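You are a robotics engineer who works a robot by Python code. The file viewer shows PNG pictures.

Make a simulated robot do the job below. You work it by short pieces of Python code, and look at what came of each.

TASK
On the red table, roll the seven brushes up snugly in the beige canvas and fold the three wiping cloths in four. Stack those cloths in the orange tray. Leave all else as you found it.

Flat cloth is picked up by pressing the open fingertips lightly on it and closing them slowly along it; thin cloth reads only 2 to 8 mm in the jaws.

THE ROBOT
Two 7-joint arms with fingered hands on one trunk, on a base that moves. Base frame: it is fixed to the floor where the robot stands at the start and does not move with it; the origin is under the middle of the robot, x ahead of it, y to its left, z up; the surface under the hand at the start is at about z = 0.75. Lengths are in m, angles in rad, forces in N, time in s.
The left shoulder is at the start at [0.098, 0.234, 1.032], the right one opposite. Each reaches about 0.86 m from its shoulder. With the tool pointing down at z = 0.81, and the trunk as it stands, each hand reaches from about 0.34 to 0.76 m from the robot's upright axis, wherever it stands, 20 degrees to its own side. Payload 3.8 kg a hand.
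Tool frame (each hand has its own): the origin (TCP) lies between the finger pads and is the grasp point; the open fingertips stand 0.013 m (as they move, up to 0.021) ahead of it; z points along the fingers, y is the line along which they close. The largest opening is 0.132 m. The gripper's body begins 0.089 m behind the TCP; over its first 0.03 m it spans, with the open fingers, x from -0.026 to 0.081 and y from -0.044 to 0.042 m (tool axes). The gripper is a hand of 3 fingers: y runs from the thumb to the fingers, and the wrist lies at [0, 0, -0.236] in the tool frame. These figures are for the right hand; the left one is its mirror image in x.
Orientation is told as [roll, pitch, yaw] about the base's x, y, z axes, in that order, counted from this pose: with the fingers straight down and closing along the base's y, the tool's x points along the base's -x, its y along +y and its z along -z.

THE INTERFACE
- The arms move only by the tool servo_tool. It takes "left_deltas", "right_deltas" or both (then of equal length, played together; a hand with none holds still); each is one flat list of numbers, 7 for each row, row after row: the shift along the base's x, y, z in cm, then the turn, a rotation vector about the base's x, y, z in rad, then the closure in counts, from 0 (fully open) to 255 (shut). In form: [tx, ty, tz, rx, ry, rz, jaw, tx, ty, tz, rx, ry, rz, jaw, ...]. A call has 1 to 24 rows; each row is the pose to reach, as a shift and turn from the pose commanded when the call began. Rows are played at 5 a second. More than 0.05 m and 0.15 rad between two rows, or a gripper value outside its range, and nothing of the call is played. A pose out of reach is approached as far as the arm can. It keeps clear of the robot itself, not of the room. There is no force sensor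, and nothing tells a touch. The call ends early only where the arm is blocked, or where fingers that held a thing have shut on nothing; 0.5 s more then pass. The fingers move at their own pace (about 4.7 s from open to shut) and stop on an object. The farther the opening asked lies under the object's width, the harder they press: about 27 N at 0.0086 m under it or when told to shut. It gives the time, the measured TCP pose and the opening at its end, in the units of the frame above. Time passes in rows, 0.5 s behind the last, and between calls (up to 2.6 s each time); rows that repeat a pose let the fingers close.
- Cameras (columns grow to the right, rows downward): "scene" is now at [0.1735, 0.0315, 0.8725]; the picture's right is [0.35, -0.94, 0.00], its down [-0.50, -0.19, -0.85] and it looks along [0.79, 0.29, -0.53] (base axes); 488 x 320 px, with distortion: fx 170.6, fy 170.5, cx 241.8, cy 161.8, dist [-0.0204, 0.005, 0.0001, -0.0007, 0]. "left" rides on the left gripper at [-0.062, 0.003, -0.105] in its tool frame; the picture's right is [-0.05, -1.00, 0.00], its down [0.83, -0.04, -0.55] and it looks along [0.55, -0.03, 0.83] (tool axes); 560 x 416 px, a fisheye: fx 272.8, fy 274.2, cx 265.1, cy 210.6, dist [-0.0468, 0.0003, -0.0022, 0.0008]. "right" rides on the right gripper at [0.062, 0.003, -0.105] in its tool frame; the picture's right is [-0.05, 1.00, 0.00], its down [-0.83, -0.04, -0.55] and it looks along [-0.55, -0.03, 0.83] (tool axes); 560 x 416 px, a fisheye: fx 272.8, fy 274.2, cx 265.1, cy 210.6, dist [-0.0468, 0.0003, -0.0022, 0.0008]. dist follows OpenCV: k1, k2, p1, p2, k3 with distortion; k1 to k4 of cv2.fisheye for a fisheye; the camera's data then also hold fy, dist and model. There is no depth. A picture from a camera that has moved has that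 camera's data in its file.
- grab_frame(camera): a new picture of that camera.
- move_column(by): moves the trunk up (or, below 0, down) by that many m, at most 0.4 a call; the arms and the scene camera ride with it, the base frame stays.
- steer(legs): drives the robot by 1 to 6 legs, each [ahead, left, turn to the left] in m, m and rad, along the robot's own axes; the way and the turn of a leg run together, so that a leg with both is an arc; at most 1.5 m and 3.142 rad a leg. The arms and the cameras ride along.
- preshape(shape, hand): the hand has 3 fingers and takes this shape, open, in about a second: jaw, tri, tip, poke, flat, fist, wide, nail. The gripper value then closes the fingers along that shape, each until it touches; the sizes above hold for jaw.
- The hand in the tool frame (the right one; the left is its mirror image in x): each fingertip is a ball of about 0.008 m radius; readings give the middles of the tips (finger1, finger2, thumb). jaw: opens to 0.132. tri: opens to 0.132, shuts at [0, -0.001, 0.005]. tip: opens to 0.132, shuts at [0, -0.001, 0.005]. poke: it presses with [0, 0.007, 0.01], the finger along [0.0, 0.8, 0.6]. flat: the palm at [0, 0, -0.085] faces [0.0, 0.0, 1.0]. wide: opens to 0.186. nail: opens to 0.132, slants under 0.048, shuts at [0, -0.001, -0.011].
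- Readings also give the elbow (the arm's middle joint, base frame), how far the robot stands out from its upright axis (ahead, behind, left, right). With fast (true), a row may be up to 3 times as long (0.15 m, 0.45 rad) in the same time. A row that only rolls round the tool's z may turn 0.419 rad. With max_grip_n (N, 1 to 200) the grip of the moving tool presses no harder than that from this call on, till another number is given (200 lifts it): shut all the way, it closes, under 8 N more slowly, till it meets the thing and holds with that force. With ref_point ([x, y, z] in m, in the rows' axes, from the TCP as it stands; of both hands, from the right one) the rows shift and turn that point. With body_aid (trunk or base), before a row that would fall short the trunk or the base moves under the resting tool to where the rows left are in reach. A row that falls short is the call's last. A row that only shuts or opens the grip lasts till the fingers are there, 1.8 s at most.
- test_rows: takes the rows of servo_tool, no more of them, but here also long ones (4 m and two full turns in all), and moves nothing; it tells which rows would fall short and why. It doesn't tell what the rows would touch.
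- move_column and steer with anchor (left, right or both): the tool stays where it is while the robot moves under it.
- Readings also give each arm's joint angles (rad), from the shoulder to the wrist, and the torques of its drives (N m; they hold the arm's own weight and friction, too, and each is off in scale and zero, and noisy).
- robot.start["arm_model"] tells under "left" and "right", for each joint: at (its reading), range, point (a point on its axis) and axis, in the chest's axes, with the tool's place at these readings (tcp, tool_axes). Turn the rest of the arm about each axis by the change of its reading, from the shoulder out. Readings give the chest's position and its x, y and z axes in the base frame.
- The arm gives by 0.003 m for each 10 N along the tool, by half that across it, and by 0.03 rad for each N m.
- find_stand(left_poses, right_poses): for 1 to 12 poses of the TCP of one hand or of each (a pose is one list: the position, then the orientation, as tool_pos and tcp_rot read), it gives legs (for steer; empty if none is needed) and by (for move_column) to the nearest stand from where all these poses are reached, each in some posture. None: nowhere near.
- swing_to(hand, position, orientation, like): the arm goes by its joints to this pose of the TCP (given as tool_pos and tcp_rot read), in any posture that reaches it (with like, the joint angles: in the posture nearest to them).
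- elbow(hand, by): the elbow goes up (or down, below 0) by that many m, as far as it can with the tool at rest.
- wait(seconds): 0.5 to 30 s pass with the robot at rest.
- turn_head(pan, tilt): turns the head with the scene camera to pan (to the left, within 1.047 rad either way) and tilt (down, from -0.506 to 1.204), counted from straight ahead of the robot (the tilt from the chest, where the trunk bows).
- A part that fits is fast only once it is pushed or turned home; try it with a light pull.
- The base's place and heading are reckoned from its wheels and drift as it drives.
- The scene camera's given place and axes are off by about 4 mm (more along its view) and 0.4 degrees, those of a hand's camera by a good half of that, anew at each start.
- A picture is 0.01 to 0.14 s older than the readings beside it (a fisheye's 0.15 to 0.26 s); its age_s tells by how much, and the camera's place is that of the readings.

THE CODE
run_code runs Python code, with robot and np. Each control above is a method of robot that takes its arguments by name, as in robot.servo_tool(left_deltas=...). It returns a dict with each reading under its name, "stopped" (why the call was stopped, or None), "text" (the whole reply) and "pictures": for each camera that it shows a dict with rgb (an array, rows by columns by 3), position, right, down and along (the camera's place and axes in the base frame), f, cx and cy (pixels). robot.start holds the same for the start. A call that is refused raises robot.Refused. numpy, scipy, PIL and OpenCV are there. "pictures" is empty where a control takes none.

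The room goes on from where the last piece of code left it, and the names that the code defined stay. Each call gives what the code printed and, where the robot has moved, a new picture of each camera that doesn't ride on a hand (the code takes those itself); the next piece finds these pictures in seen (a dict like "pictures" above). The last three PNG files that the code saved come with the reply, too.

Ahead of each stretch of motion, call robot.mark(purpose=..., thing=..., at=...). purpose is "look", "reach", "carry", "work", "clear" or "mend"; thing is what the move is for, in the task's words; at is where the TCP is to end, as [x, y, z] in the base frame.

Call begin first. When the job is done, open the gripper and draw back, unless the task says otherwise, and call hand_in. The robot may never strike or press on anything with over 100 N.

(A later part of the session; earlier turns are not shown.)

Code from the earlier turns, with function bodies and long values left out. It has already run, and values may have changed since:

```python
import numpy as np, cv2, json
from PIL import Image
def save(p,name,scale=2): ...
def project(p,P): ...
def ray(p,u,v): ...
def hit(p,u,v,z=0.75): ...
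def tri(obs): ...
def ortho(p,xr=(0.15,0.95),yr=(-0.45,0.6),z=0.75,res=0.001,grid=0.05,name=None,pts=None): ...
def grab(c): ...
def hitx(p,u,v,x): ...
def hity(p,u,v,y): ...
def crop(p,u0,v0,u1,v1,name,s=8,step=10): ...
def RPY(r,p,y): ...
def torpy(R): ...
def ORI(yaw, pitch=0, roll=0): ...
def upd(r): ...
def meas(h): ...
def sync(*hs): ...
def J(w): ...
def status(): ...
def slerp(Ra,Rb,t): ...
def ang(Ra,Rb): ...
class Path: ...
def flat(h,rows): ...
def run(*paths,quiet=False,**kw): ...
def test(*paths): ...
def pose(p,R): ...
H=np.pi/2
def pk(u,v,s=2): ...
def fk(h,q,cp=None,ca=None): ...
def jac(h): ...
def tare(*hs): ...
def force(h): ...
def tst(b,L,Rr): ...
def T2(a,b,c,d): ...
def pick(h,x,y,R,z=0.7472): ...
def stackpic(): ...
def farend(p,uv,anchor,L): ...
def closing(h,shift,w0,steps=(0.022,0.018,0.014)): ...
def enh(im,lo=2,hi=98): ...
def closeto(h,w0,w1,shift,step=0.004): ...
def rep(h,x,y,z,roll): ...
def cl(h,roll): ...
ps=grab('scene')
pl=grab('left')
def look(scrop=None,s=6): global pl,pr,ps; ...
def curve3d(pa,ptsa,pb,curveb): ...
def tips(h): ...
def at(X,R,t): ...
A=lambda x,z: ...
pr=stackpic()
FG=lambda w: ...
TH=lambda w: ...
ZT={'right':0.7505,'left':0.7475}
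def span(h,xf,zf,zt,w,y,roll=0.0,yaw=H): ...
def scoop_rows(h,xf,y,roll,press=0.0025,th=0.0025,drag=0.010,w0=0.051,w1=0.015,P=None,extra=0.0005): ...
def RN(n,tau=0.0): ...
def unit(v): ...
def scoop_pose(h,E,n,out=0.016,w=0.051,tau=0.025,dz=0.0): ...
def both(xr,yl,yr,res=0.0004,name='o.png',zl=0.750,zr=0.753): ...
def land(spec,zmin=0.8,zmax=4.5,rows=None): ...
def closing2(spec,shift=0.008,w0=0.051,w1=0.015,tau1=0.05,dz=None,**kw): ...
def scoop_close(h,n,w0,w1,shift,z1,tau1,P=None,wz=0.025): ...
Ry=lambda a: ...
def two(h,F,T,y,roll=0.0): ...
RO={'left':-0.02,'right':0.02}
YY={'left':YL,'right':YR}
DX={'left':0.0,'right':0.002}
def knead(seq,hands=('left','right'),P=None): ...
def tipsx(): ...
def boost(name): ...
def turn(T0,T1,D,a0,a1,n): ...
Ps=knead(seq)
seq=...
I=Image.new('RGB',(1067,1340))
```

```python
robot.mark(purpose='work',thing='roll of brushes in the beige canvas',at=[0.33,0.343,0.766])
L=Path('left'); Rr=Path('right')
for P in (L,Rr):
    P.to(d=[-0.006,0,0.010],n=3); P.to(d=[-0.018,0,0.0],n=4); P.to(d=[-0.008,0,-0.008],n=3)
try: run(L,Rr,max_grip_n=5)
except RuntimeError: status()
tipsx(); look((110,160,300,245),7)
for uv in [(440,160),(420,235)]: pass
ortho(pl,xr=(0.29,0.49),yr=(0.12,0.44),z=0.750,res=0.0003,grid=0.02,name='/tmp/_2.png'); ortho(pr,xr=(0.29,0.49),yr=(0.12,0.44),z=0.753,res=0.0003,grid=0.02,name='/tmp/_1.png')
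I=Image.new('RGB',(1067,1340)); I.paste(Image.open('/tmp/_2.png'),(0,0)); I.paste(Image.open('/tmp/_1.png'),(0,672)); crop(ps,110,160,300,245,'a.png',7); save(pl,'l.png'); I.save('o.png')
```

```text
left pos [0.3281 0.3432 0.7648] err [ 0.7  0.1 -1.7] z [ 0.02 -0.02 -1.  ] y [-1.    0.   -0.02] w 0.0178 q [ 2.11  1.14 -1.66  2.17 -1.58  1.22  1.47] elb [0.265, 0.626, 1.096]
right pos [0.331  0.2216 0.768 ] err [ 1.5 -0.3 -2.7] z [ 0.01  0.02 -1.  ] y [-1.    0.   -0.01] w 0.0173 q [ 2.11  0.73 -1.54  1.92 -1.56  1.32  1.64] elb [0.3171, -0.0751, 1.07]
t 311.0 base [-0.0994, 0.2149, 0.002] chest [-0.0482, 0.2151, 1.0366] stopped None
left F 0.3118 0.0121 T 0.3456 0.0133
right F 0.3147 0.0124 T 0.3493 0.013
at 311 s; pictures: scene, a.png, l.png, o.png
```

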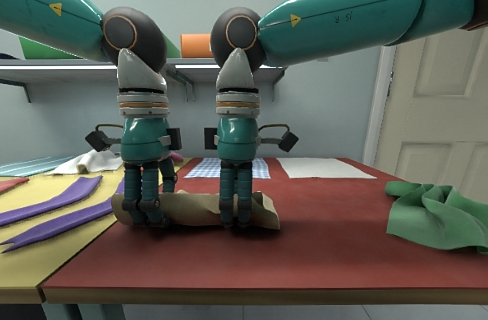

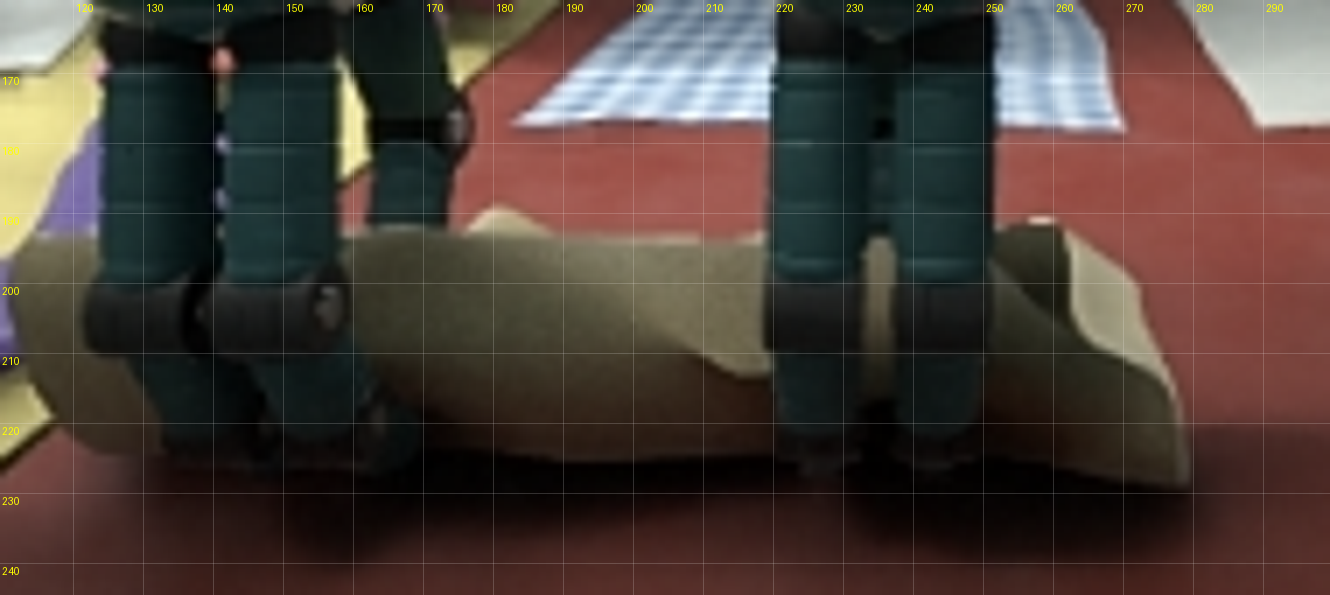

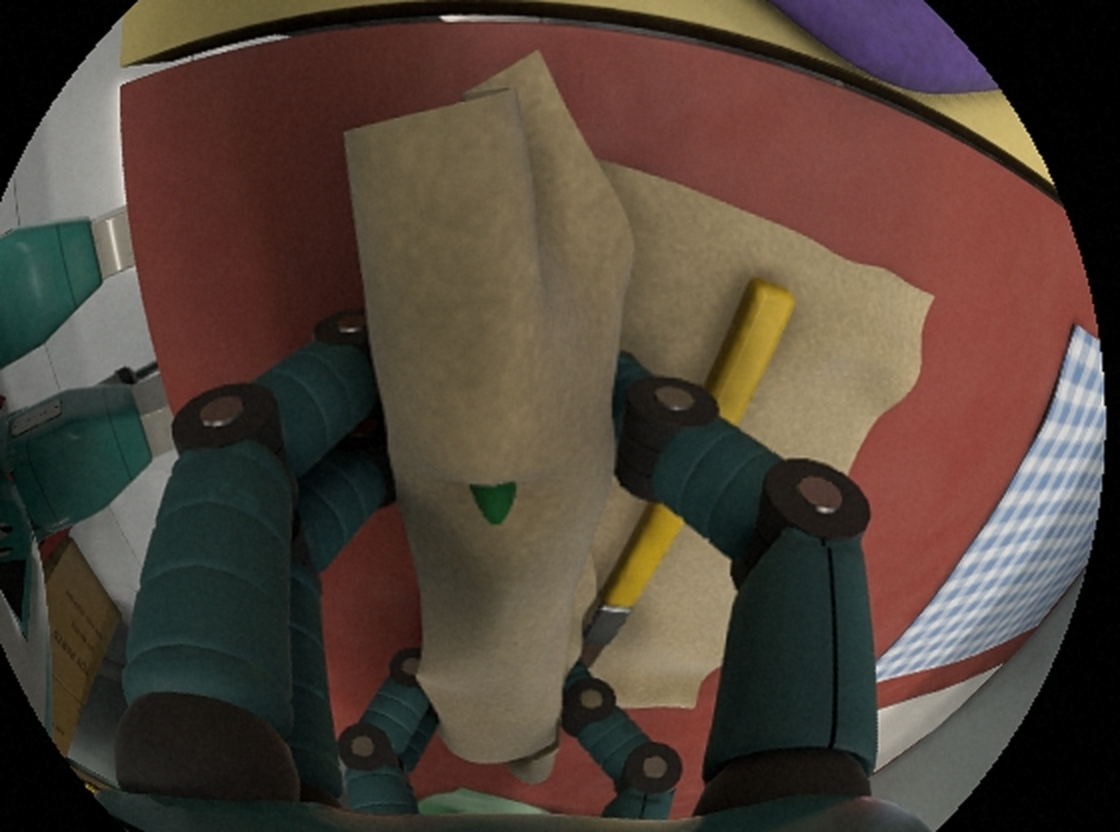

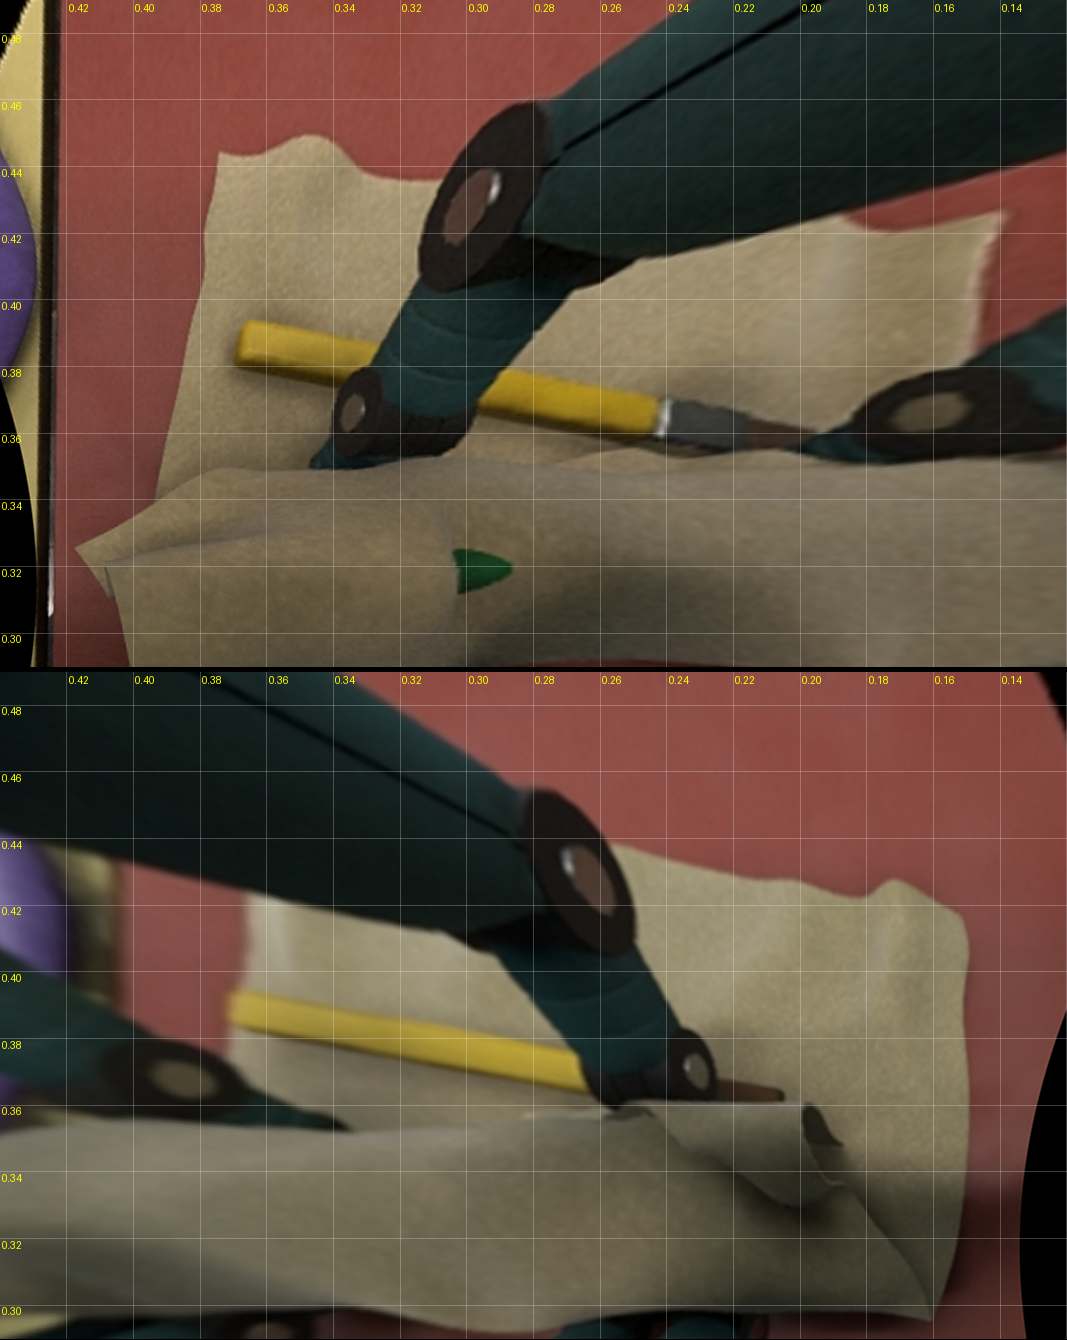

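```python
robot.mark(purpose='mend',thing='yellow brush, back into the roll',at=[0.388,0.347,0.772])
YY['left']=0.348; YY['right']=0.227
def FT(T,a,D=0.034): return ((T[0]-D*np.cos(a),T[1]+D*np.sin(a)),T)
seq=[(*FT((0.352,0.027),0.15),3),(*FT((0.380,0.028),0.4),4),(*FT((0.404,0.027),0.5),4),(*FT((0.405,0.0115),0.5),3)]
try: run(*knead(seq),max_grip_n=5)
except RuntimeError: status()
tipsx(); look((110,160,300,245),7)
```

```text
left pos [0.3922 0.348  0.7695] err [ 0.1  0.1 -2. ] z [-0.52 -0.02 -0.85] y [-0.86  0.01  0.52] w 0.0166 q [ 2.02  0.86 -1.61  1.3  -1.01  1.64  0.81] elb [0.3062, 0.5509, 1.0511]
right pos [0.3958 0.2266 0.7717] err [ 1.7 -0.5 -2.8] z [-0.52  0.01 -0.86] y [-0.86 -0.01  0.52] w 0.0175 q [ 2.01  0.46 -1.44  0.97 -1.09  1.73  0.94] elb [0.3221, 0.0019, 1.018]
t 314.6 base [-0.0994, 0.2149, 0.002] chest [-0.0483, 0.2151, 1.0369] stopped None
left F 0.3757 0.0262 T 0.4049 0.0093
right F 0.3792 0.0255 T 0.4087 0.0095
at 315 s; pictures: scene, r.png, l.png, a.png
```

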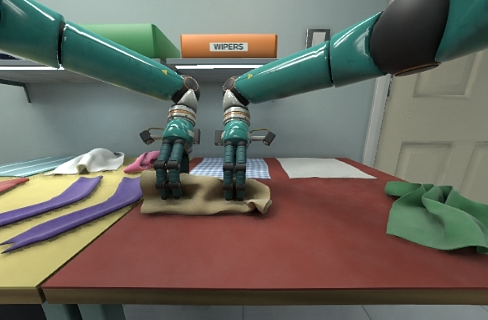

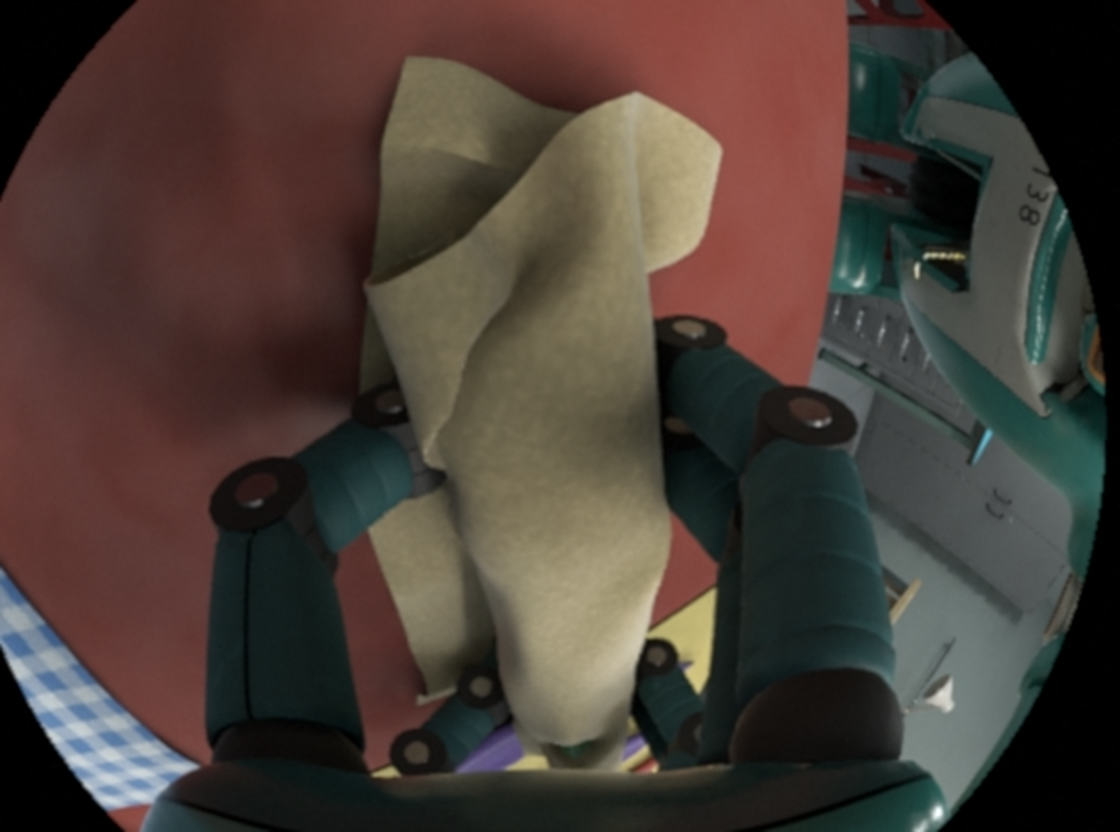

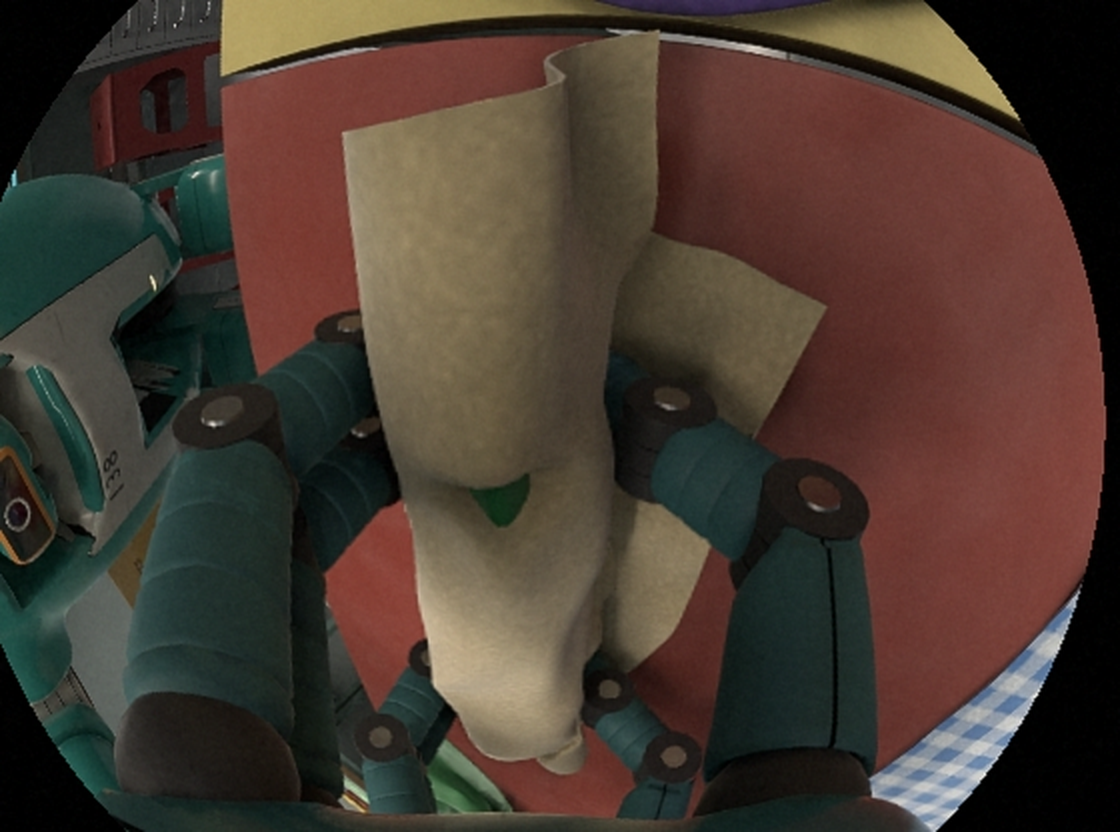

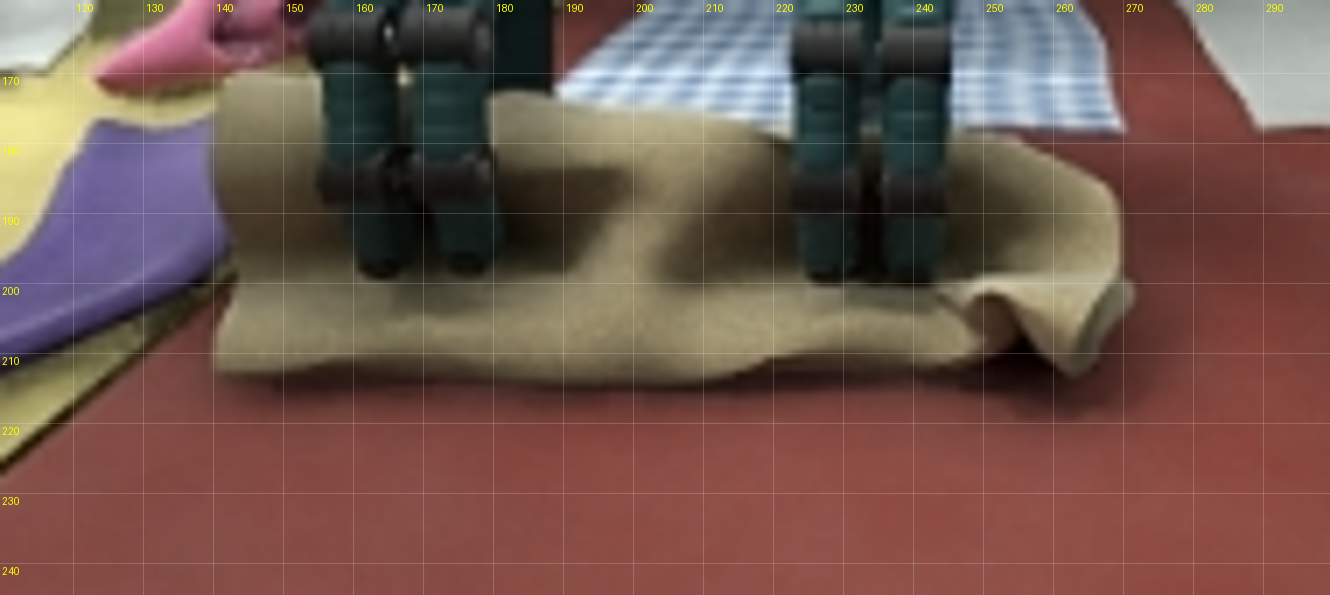

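```python
seq=[(*FT((0.395,0.012),0.5),2),(*FT((0.340,0.012),0.35),11)]
try: run(*knead(seq),max_grip_n=5)
except RuntimeError: status()
def two_orthos(xr,name='o.png',yr=(0.12,0.44),res=0.0003):
    ortho(pl,xr=xr,yr=yr,z=0.750,res=res,grid=0.02,name='/tmp/_2.png'); ortho(pr,xr=xr,yr=yr,z=0.753,res=res,grid=0.02,name='/tmp/_1.png')
    a=Image.open('/tmp/_2.png'); b=Image.open('/tmp/_1.png'); I=Image.new('RGB',(a.width,2*a.height+6)); I.paste(a,(0,0)); I.paste(b,(0,a.height+6)); return I
tipsx(); look(); I=two_orthos((0.30,0.47)); crop(ps,110,160,300,245,'a.png',7); save(pl,'l.png'); I.save('o.png')
```

```text
left pos [0.3261 0.3482 0.7681] err [ 0.7  0.2 -1.8] z [-0.38 -0.02 -0.92] y [-0.92  0.01  0.38] w 0.0171 q [ 2.06  1.05 -1.64  1.8  -1.12  1.4   1.08] elb [0.281, 0.604, 1.0782]
right pos [0.3287 0.2265 0.7704] err [ 1.3 -0.5 -2.5] z [-0.38  0.02 -0.92] y [-0.92 -0.01  0.38] w 0.0175 q [ 2.03  0.65 -1.48  1.54 -1.17  1.48  1.28] elb [0.3209, -0.0561, 1.0409]
t 317.8 base [-0.0994, 0.2149, 0.002] chest [-0.0482, 0.2151, 1.0367] stopped None
left F 0.3092 0.0223 T 0.3405 0.01
right F 0.3117 0.0216 T 0.3437 0.0095
at 318 s; pictures: scene, a.png, l.png, o.png
```

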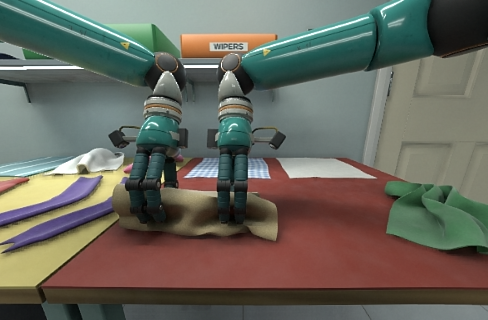

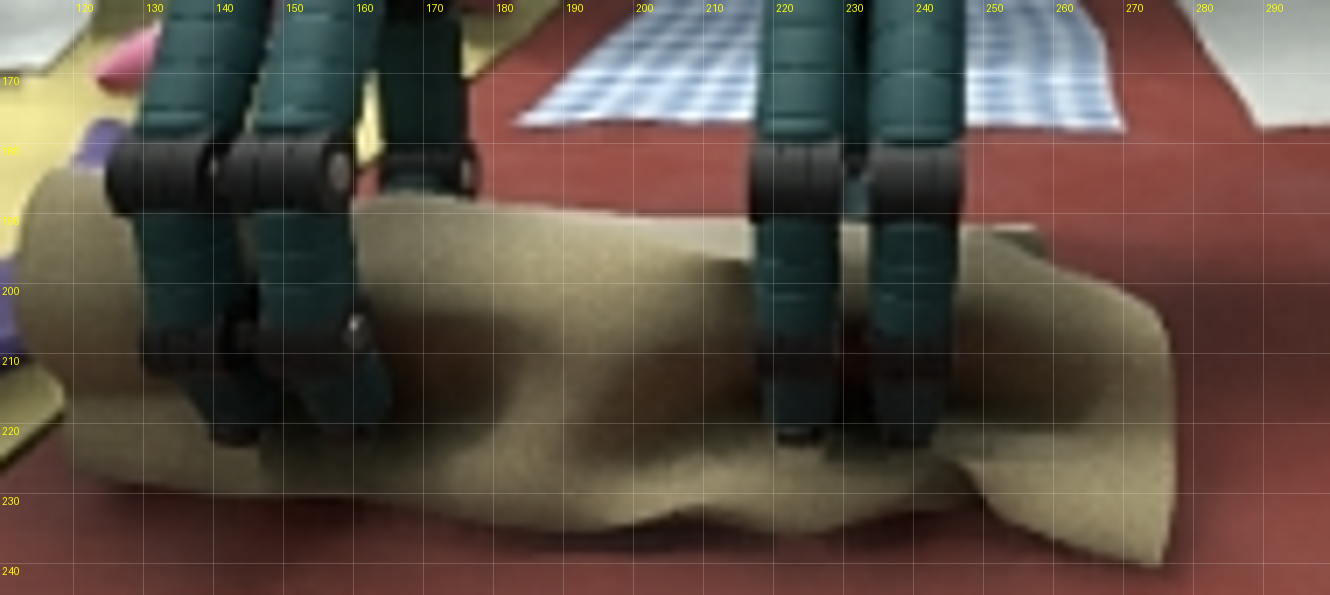

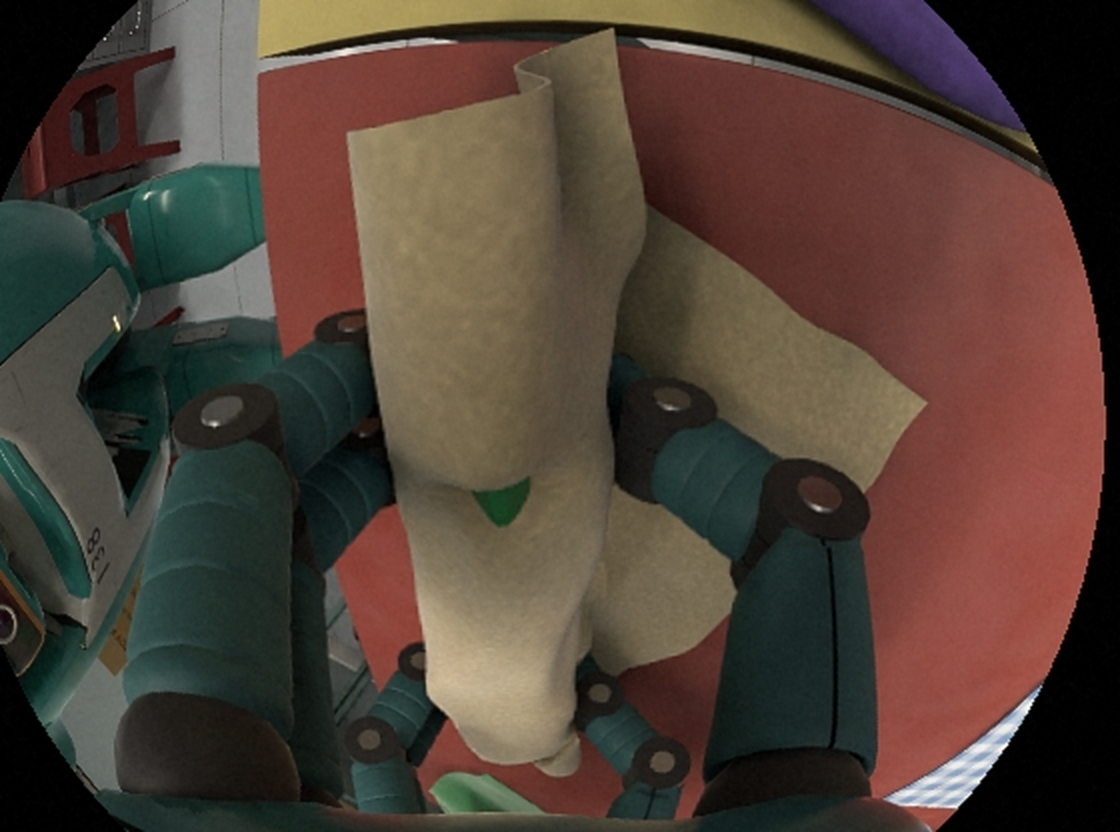

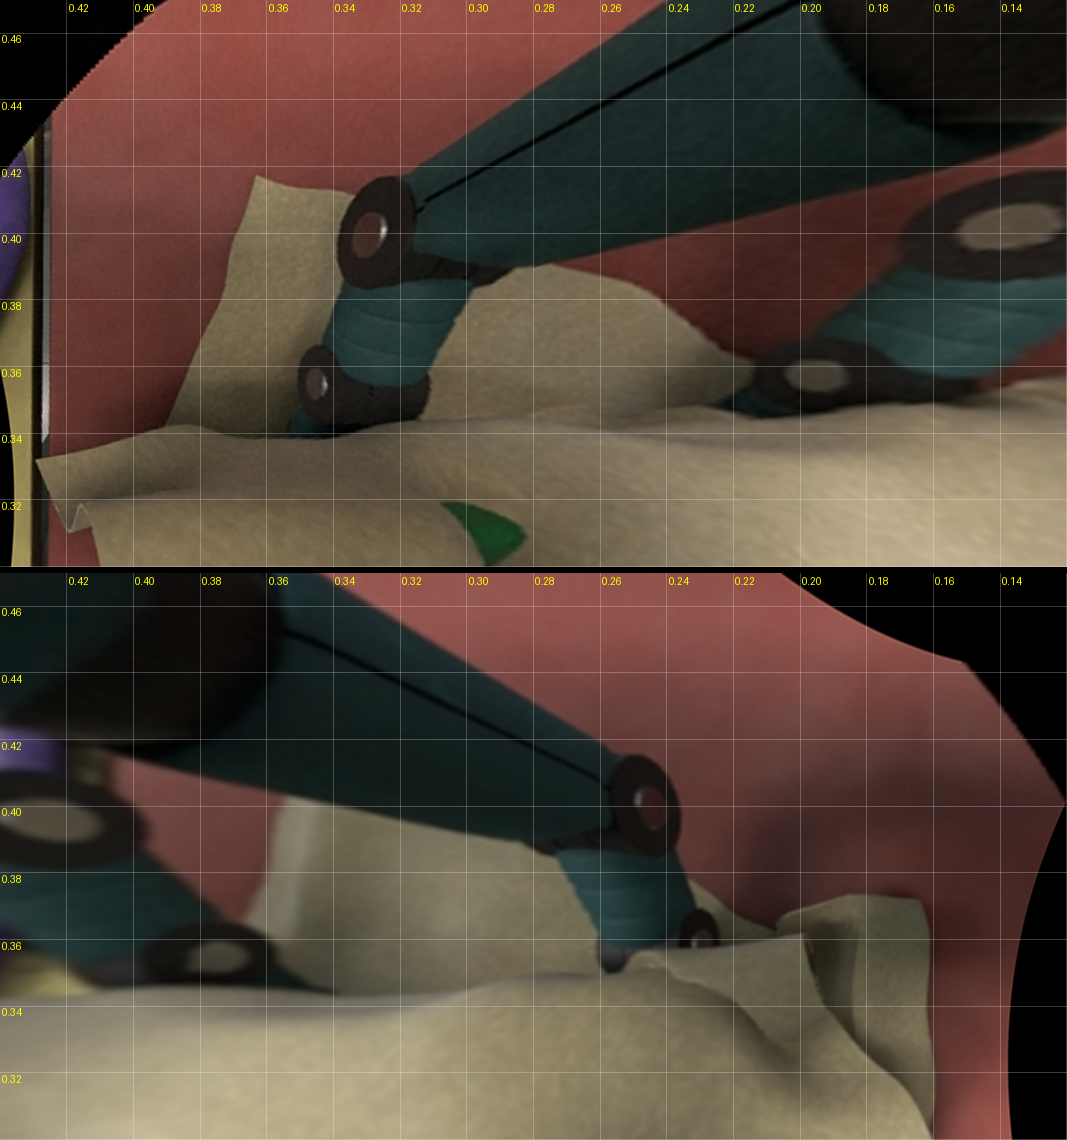

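```python
robot.mark(purpose='mend',thing='beige canvas, drawn straight under the roll',at=[0.39,0.348,0.768])
seq=[(*FT((0.341,0.006),0.4),2),(*FT((0.400,0.006),0.4),10)]
try: run(*knead(seq),max_grip_n=5,quiet=True)
except RuntimeError: status()
tipsx()
seq=[((0.345,0.022),(0.400,0.006),5),((0.325,0.020),(0.400,0.006),4)]
try: run(*knead(seq),max_grip_n=5)
except RuntimeError: status()
tipsx(); look((110,160,300,245),7)
```

```text
left F 0.3684 0.0204 T 0.3986 0.007
right F 0.3708 0.0219 T 0.4009 0.0092
left pos [0.3626 0.3464 0.7678] err [-0.4 -1.6  2.5] z [-0.19 -0.03 -0.98] y [-0.98  0.    0.19] w 0.0644 q [ 2.08  1.07 -1.64  1.83 -1.29  1.32  1.14] elb [0.2779, 0.607, 1.0849]
right pos [0.3652 0.2278 0.7713] err [0.2 0.8 3. ] z [-0.19  0.02 -0.98] y [-0.98 -0.    0.19] w 0.0655 q [ 2.08  0.67 -1.5   1.58 -1.32  1.41  1.32] elb [0.321, -0.0579, 1.0551]
t 323.2 base [-0.0994, 0.2149, 0.002] chest [-0.0496, 0.2148, 1.0368] stopped None
left F 0.3248 0.0223 T 0.4049 0.0081
right F 0.3273 0.0227 T 0.4084 0.0088
at 323 s; pictures: scene, r.png, l.png, a.png
```

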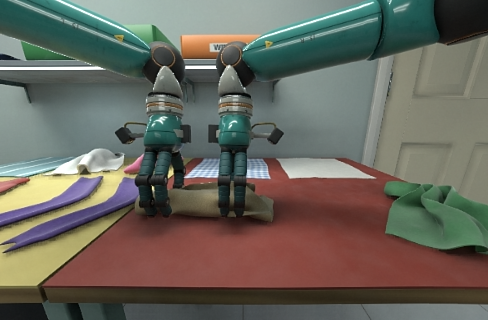

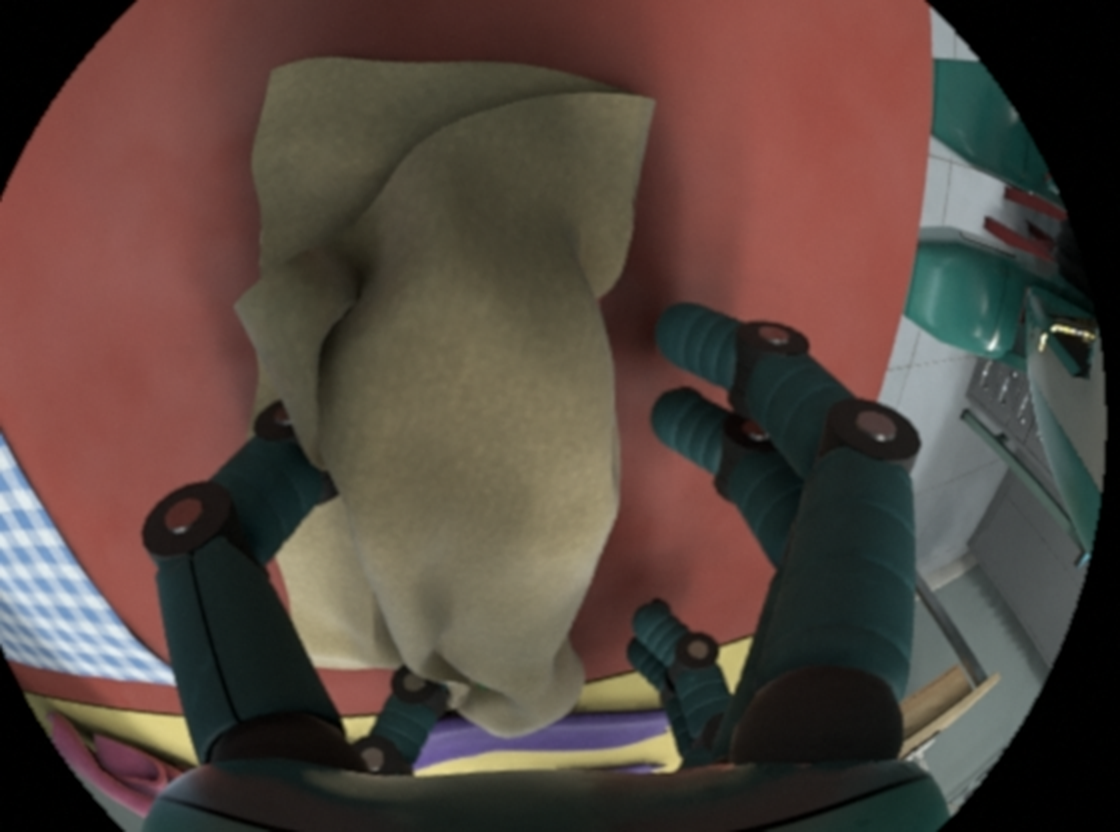

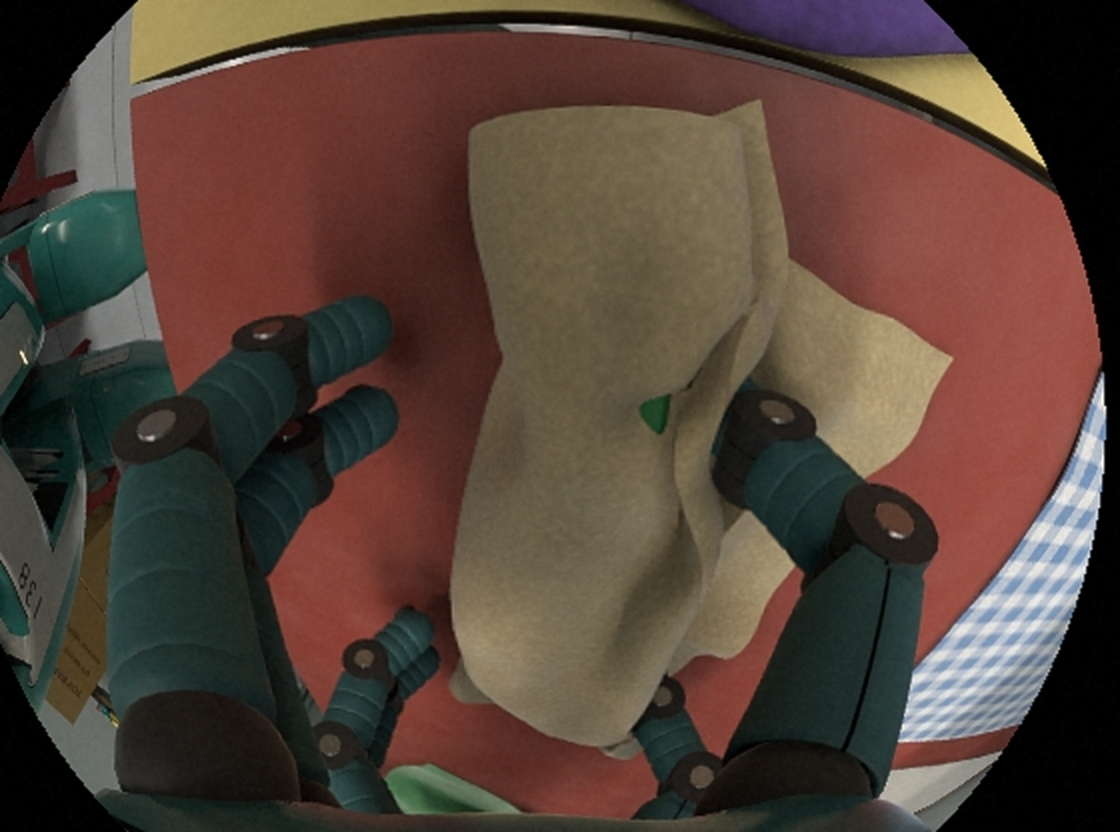

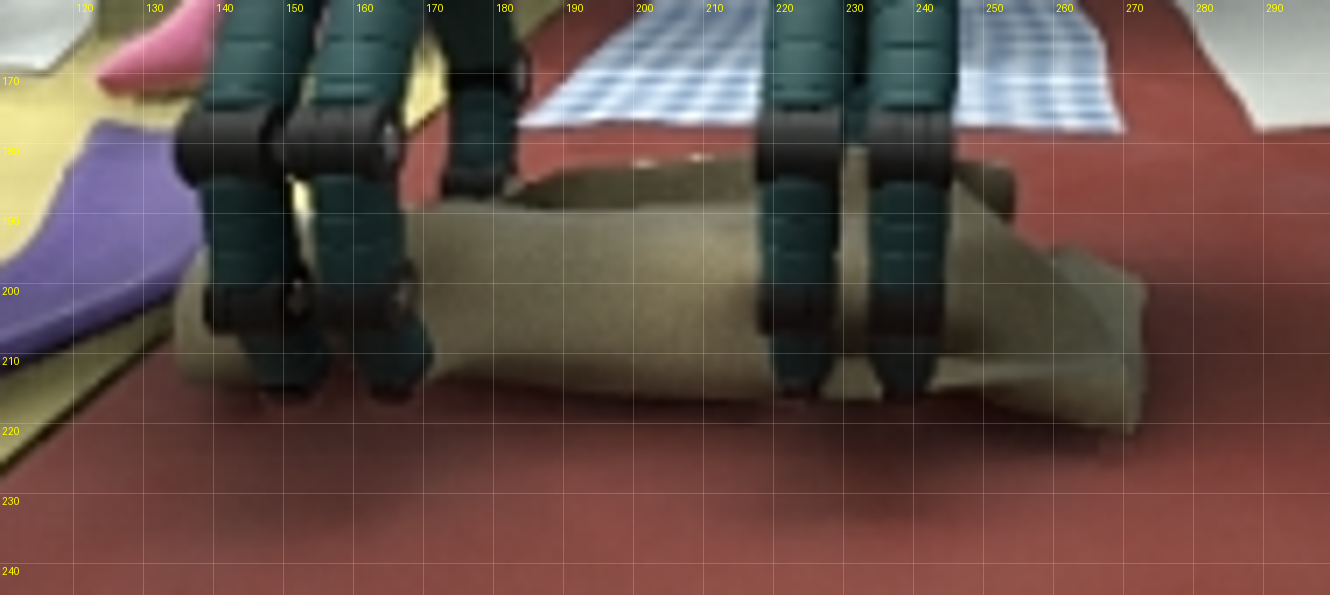

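```python
import inspect
status()
tipsx()
look()
```

```text
left pos [0.3626 0.3464 0.7678] err [-0.4 -1.6  2.5] z [-0.19 -0.03 -0.98] y [-0.98  0.    0.19] w 0.0644 q [ 2.08  1.07 -1.64  1.83 -1.29  1.32  1.14] elb [0.2779, 0.607, 1.0849]
right pos [0.3652 0.2278 0.7713] err [0.2 0.8 3. ] z [-0.19  0.02 -0.98] y [-0.98 -0.    0.19] w 0.0655 q [ 2.08  0.67 -1.5   1.58 -1.32  1.41  1.32] elb [0.321, -0.0579, 1.0551]
t 323.2 base [-0.0994, 0.2149, 0.002] chest [-0.0496, 0.2148, 1.0368] stopped None
left F 0.3248 0.0223 T 0.4049 0.0081
right F 0.3273 0.0227 T 0.4084 0.0088
at 323 s; pictures: r.png, l.png
```

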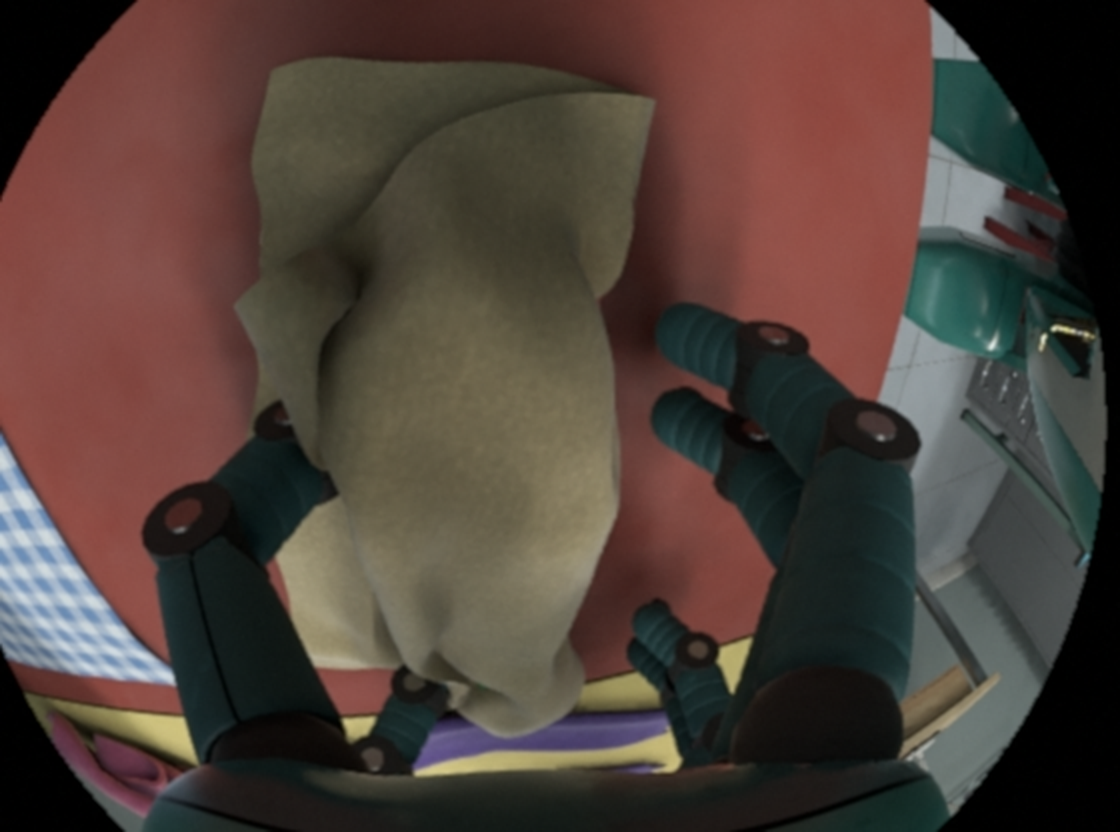

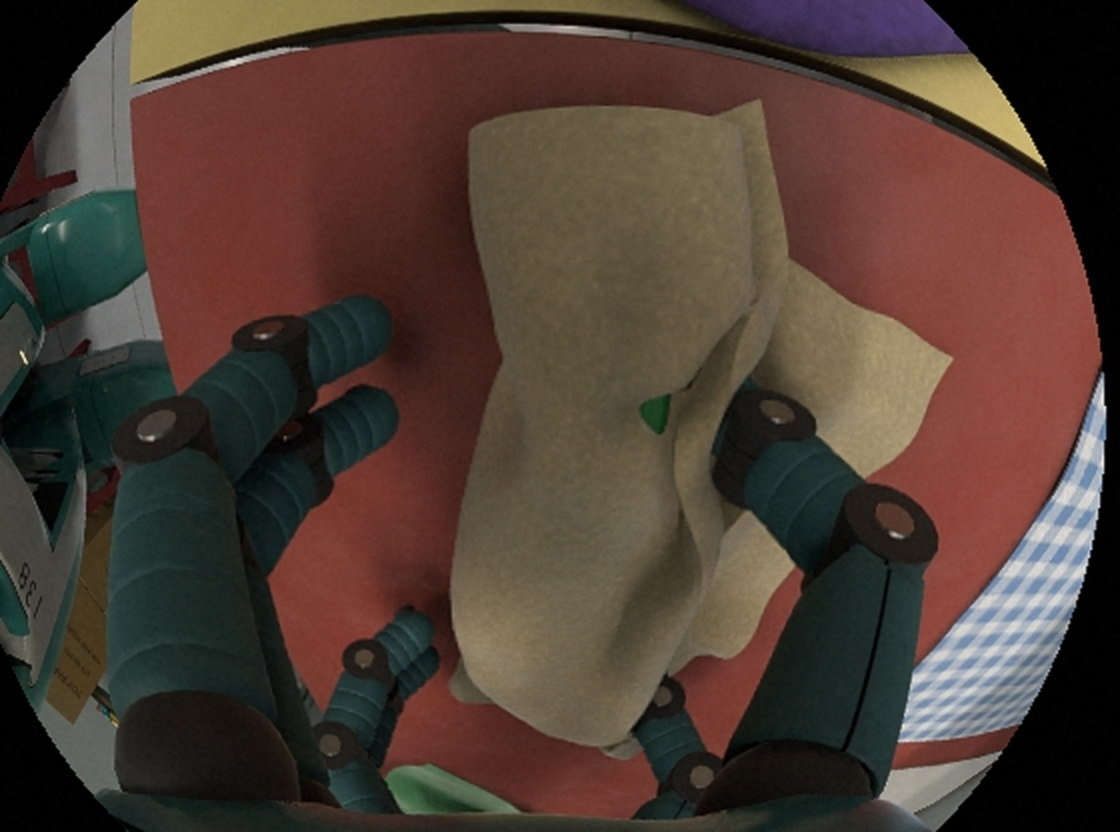

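```python
print(ps['rgb'].shape, ps['position'])
crop(ps,150,150,350,300,'a.png',s=6)
I=two_orthos((0.30,0.50)); I.save('o.png')
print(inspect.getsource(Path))
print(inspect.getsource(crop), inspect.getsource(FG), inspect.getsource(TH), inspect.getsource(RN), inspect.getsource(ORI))
```

```text
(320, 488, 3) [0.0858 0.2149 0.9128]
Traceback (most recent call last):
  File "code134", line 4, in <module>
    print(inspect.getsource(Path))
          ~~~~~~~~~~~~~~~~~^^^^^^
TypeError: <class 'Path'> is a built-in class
at 323 s; pictures: _2.png, _1.png, o.png
```

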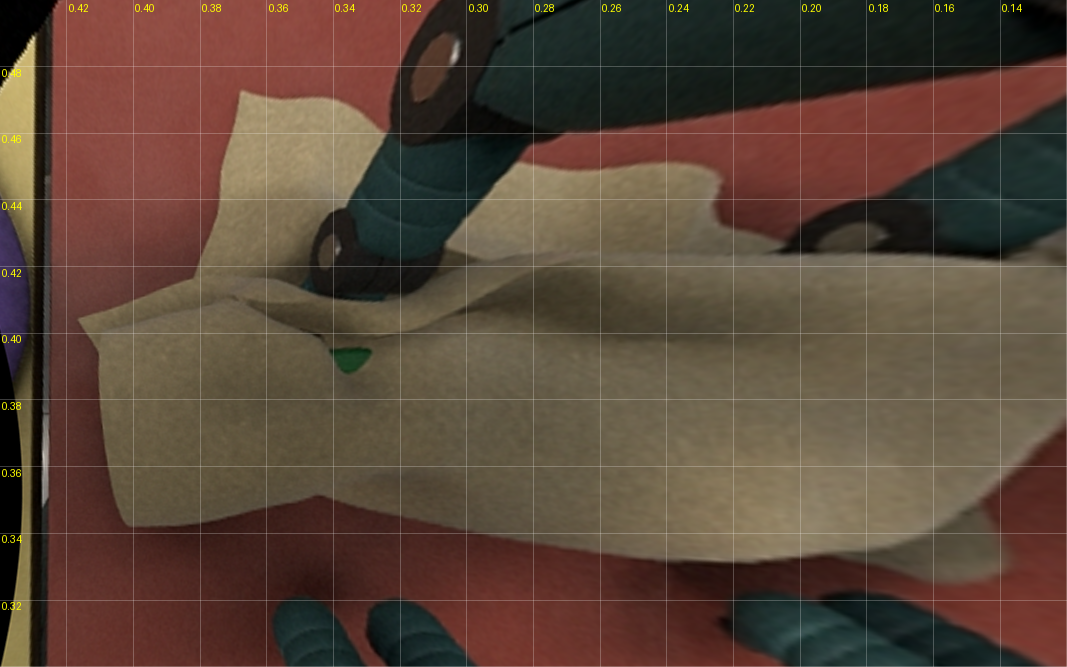

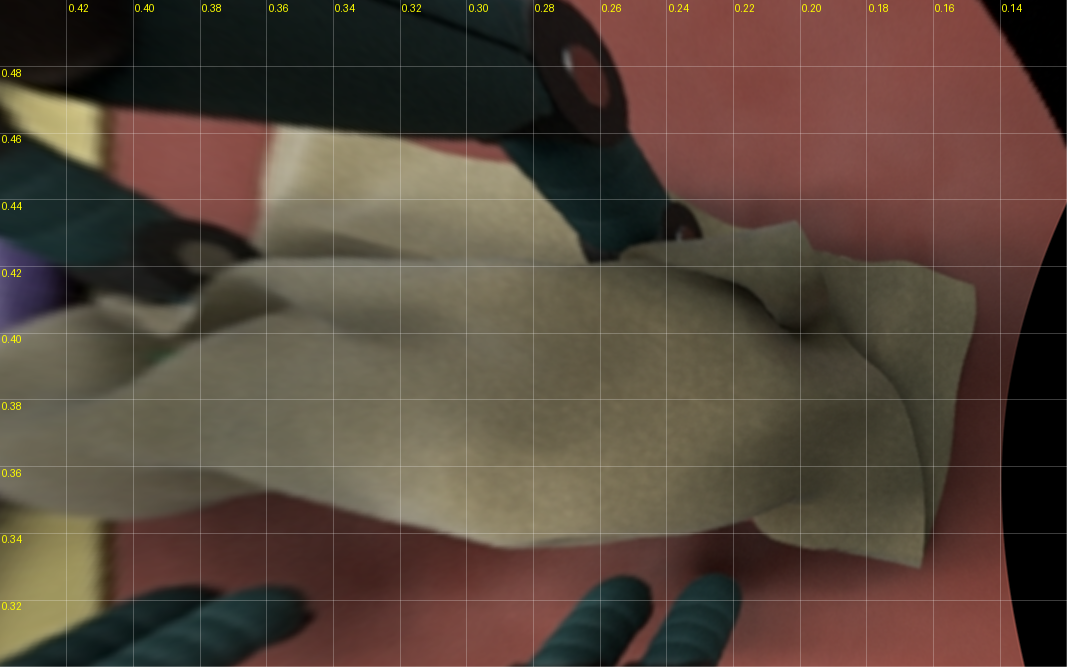

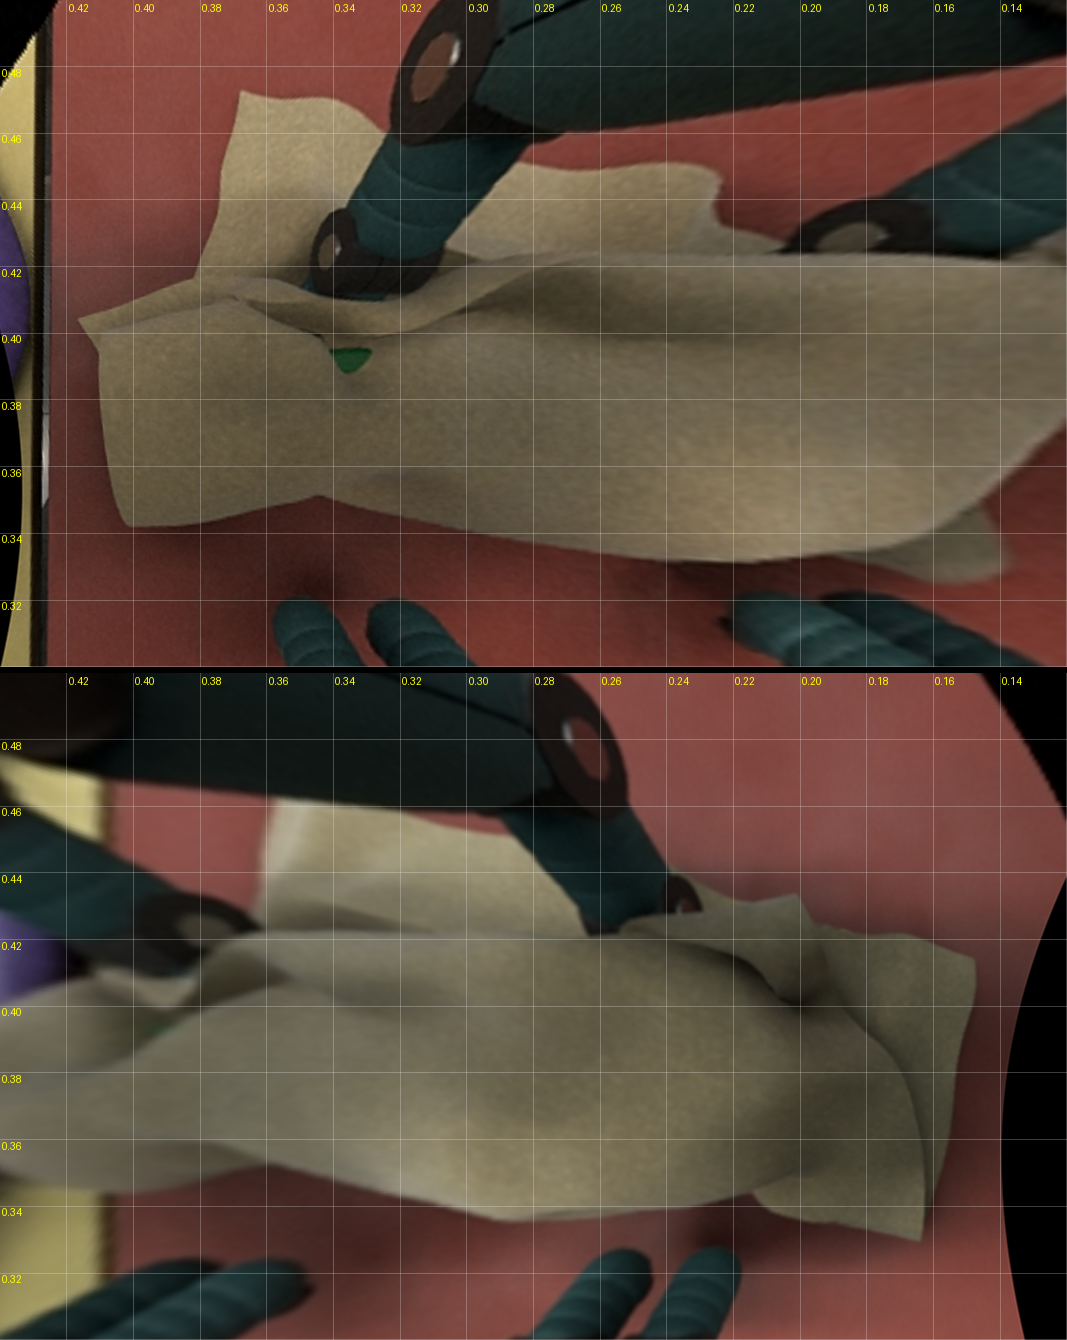

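```python
crop(ps,150,150,350,300,'a.png',s=6)
print(YY,RO,DX,ZT,H)
```

```text
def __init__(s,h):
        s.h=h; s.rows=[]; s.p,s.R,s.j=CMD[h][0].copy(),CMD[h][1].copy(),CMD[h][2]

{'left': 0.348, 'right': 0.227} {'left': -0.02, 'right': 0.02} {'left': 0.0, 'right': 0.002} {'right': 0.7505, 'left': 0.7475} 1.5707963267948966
at 323 s; pictures: a.png
```

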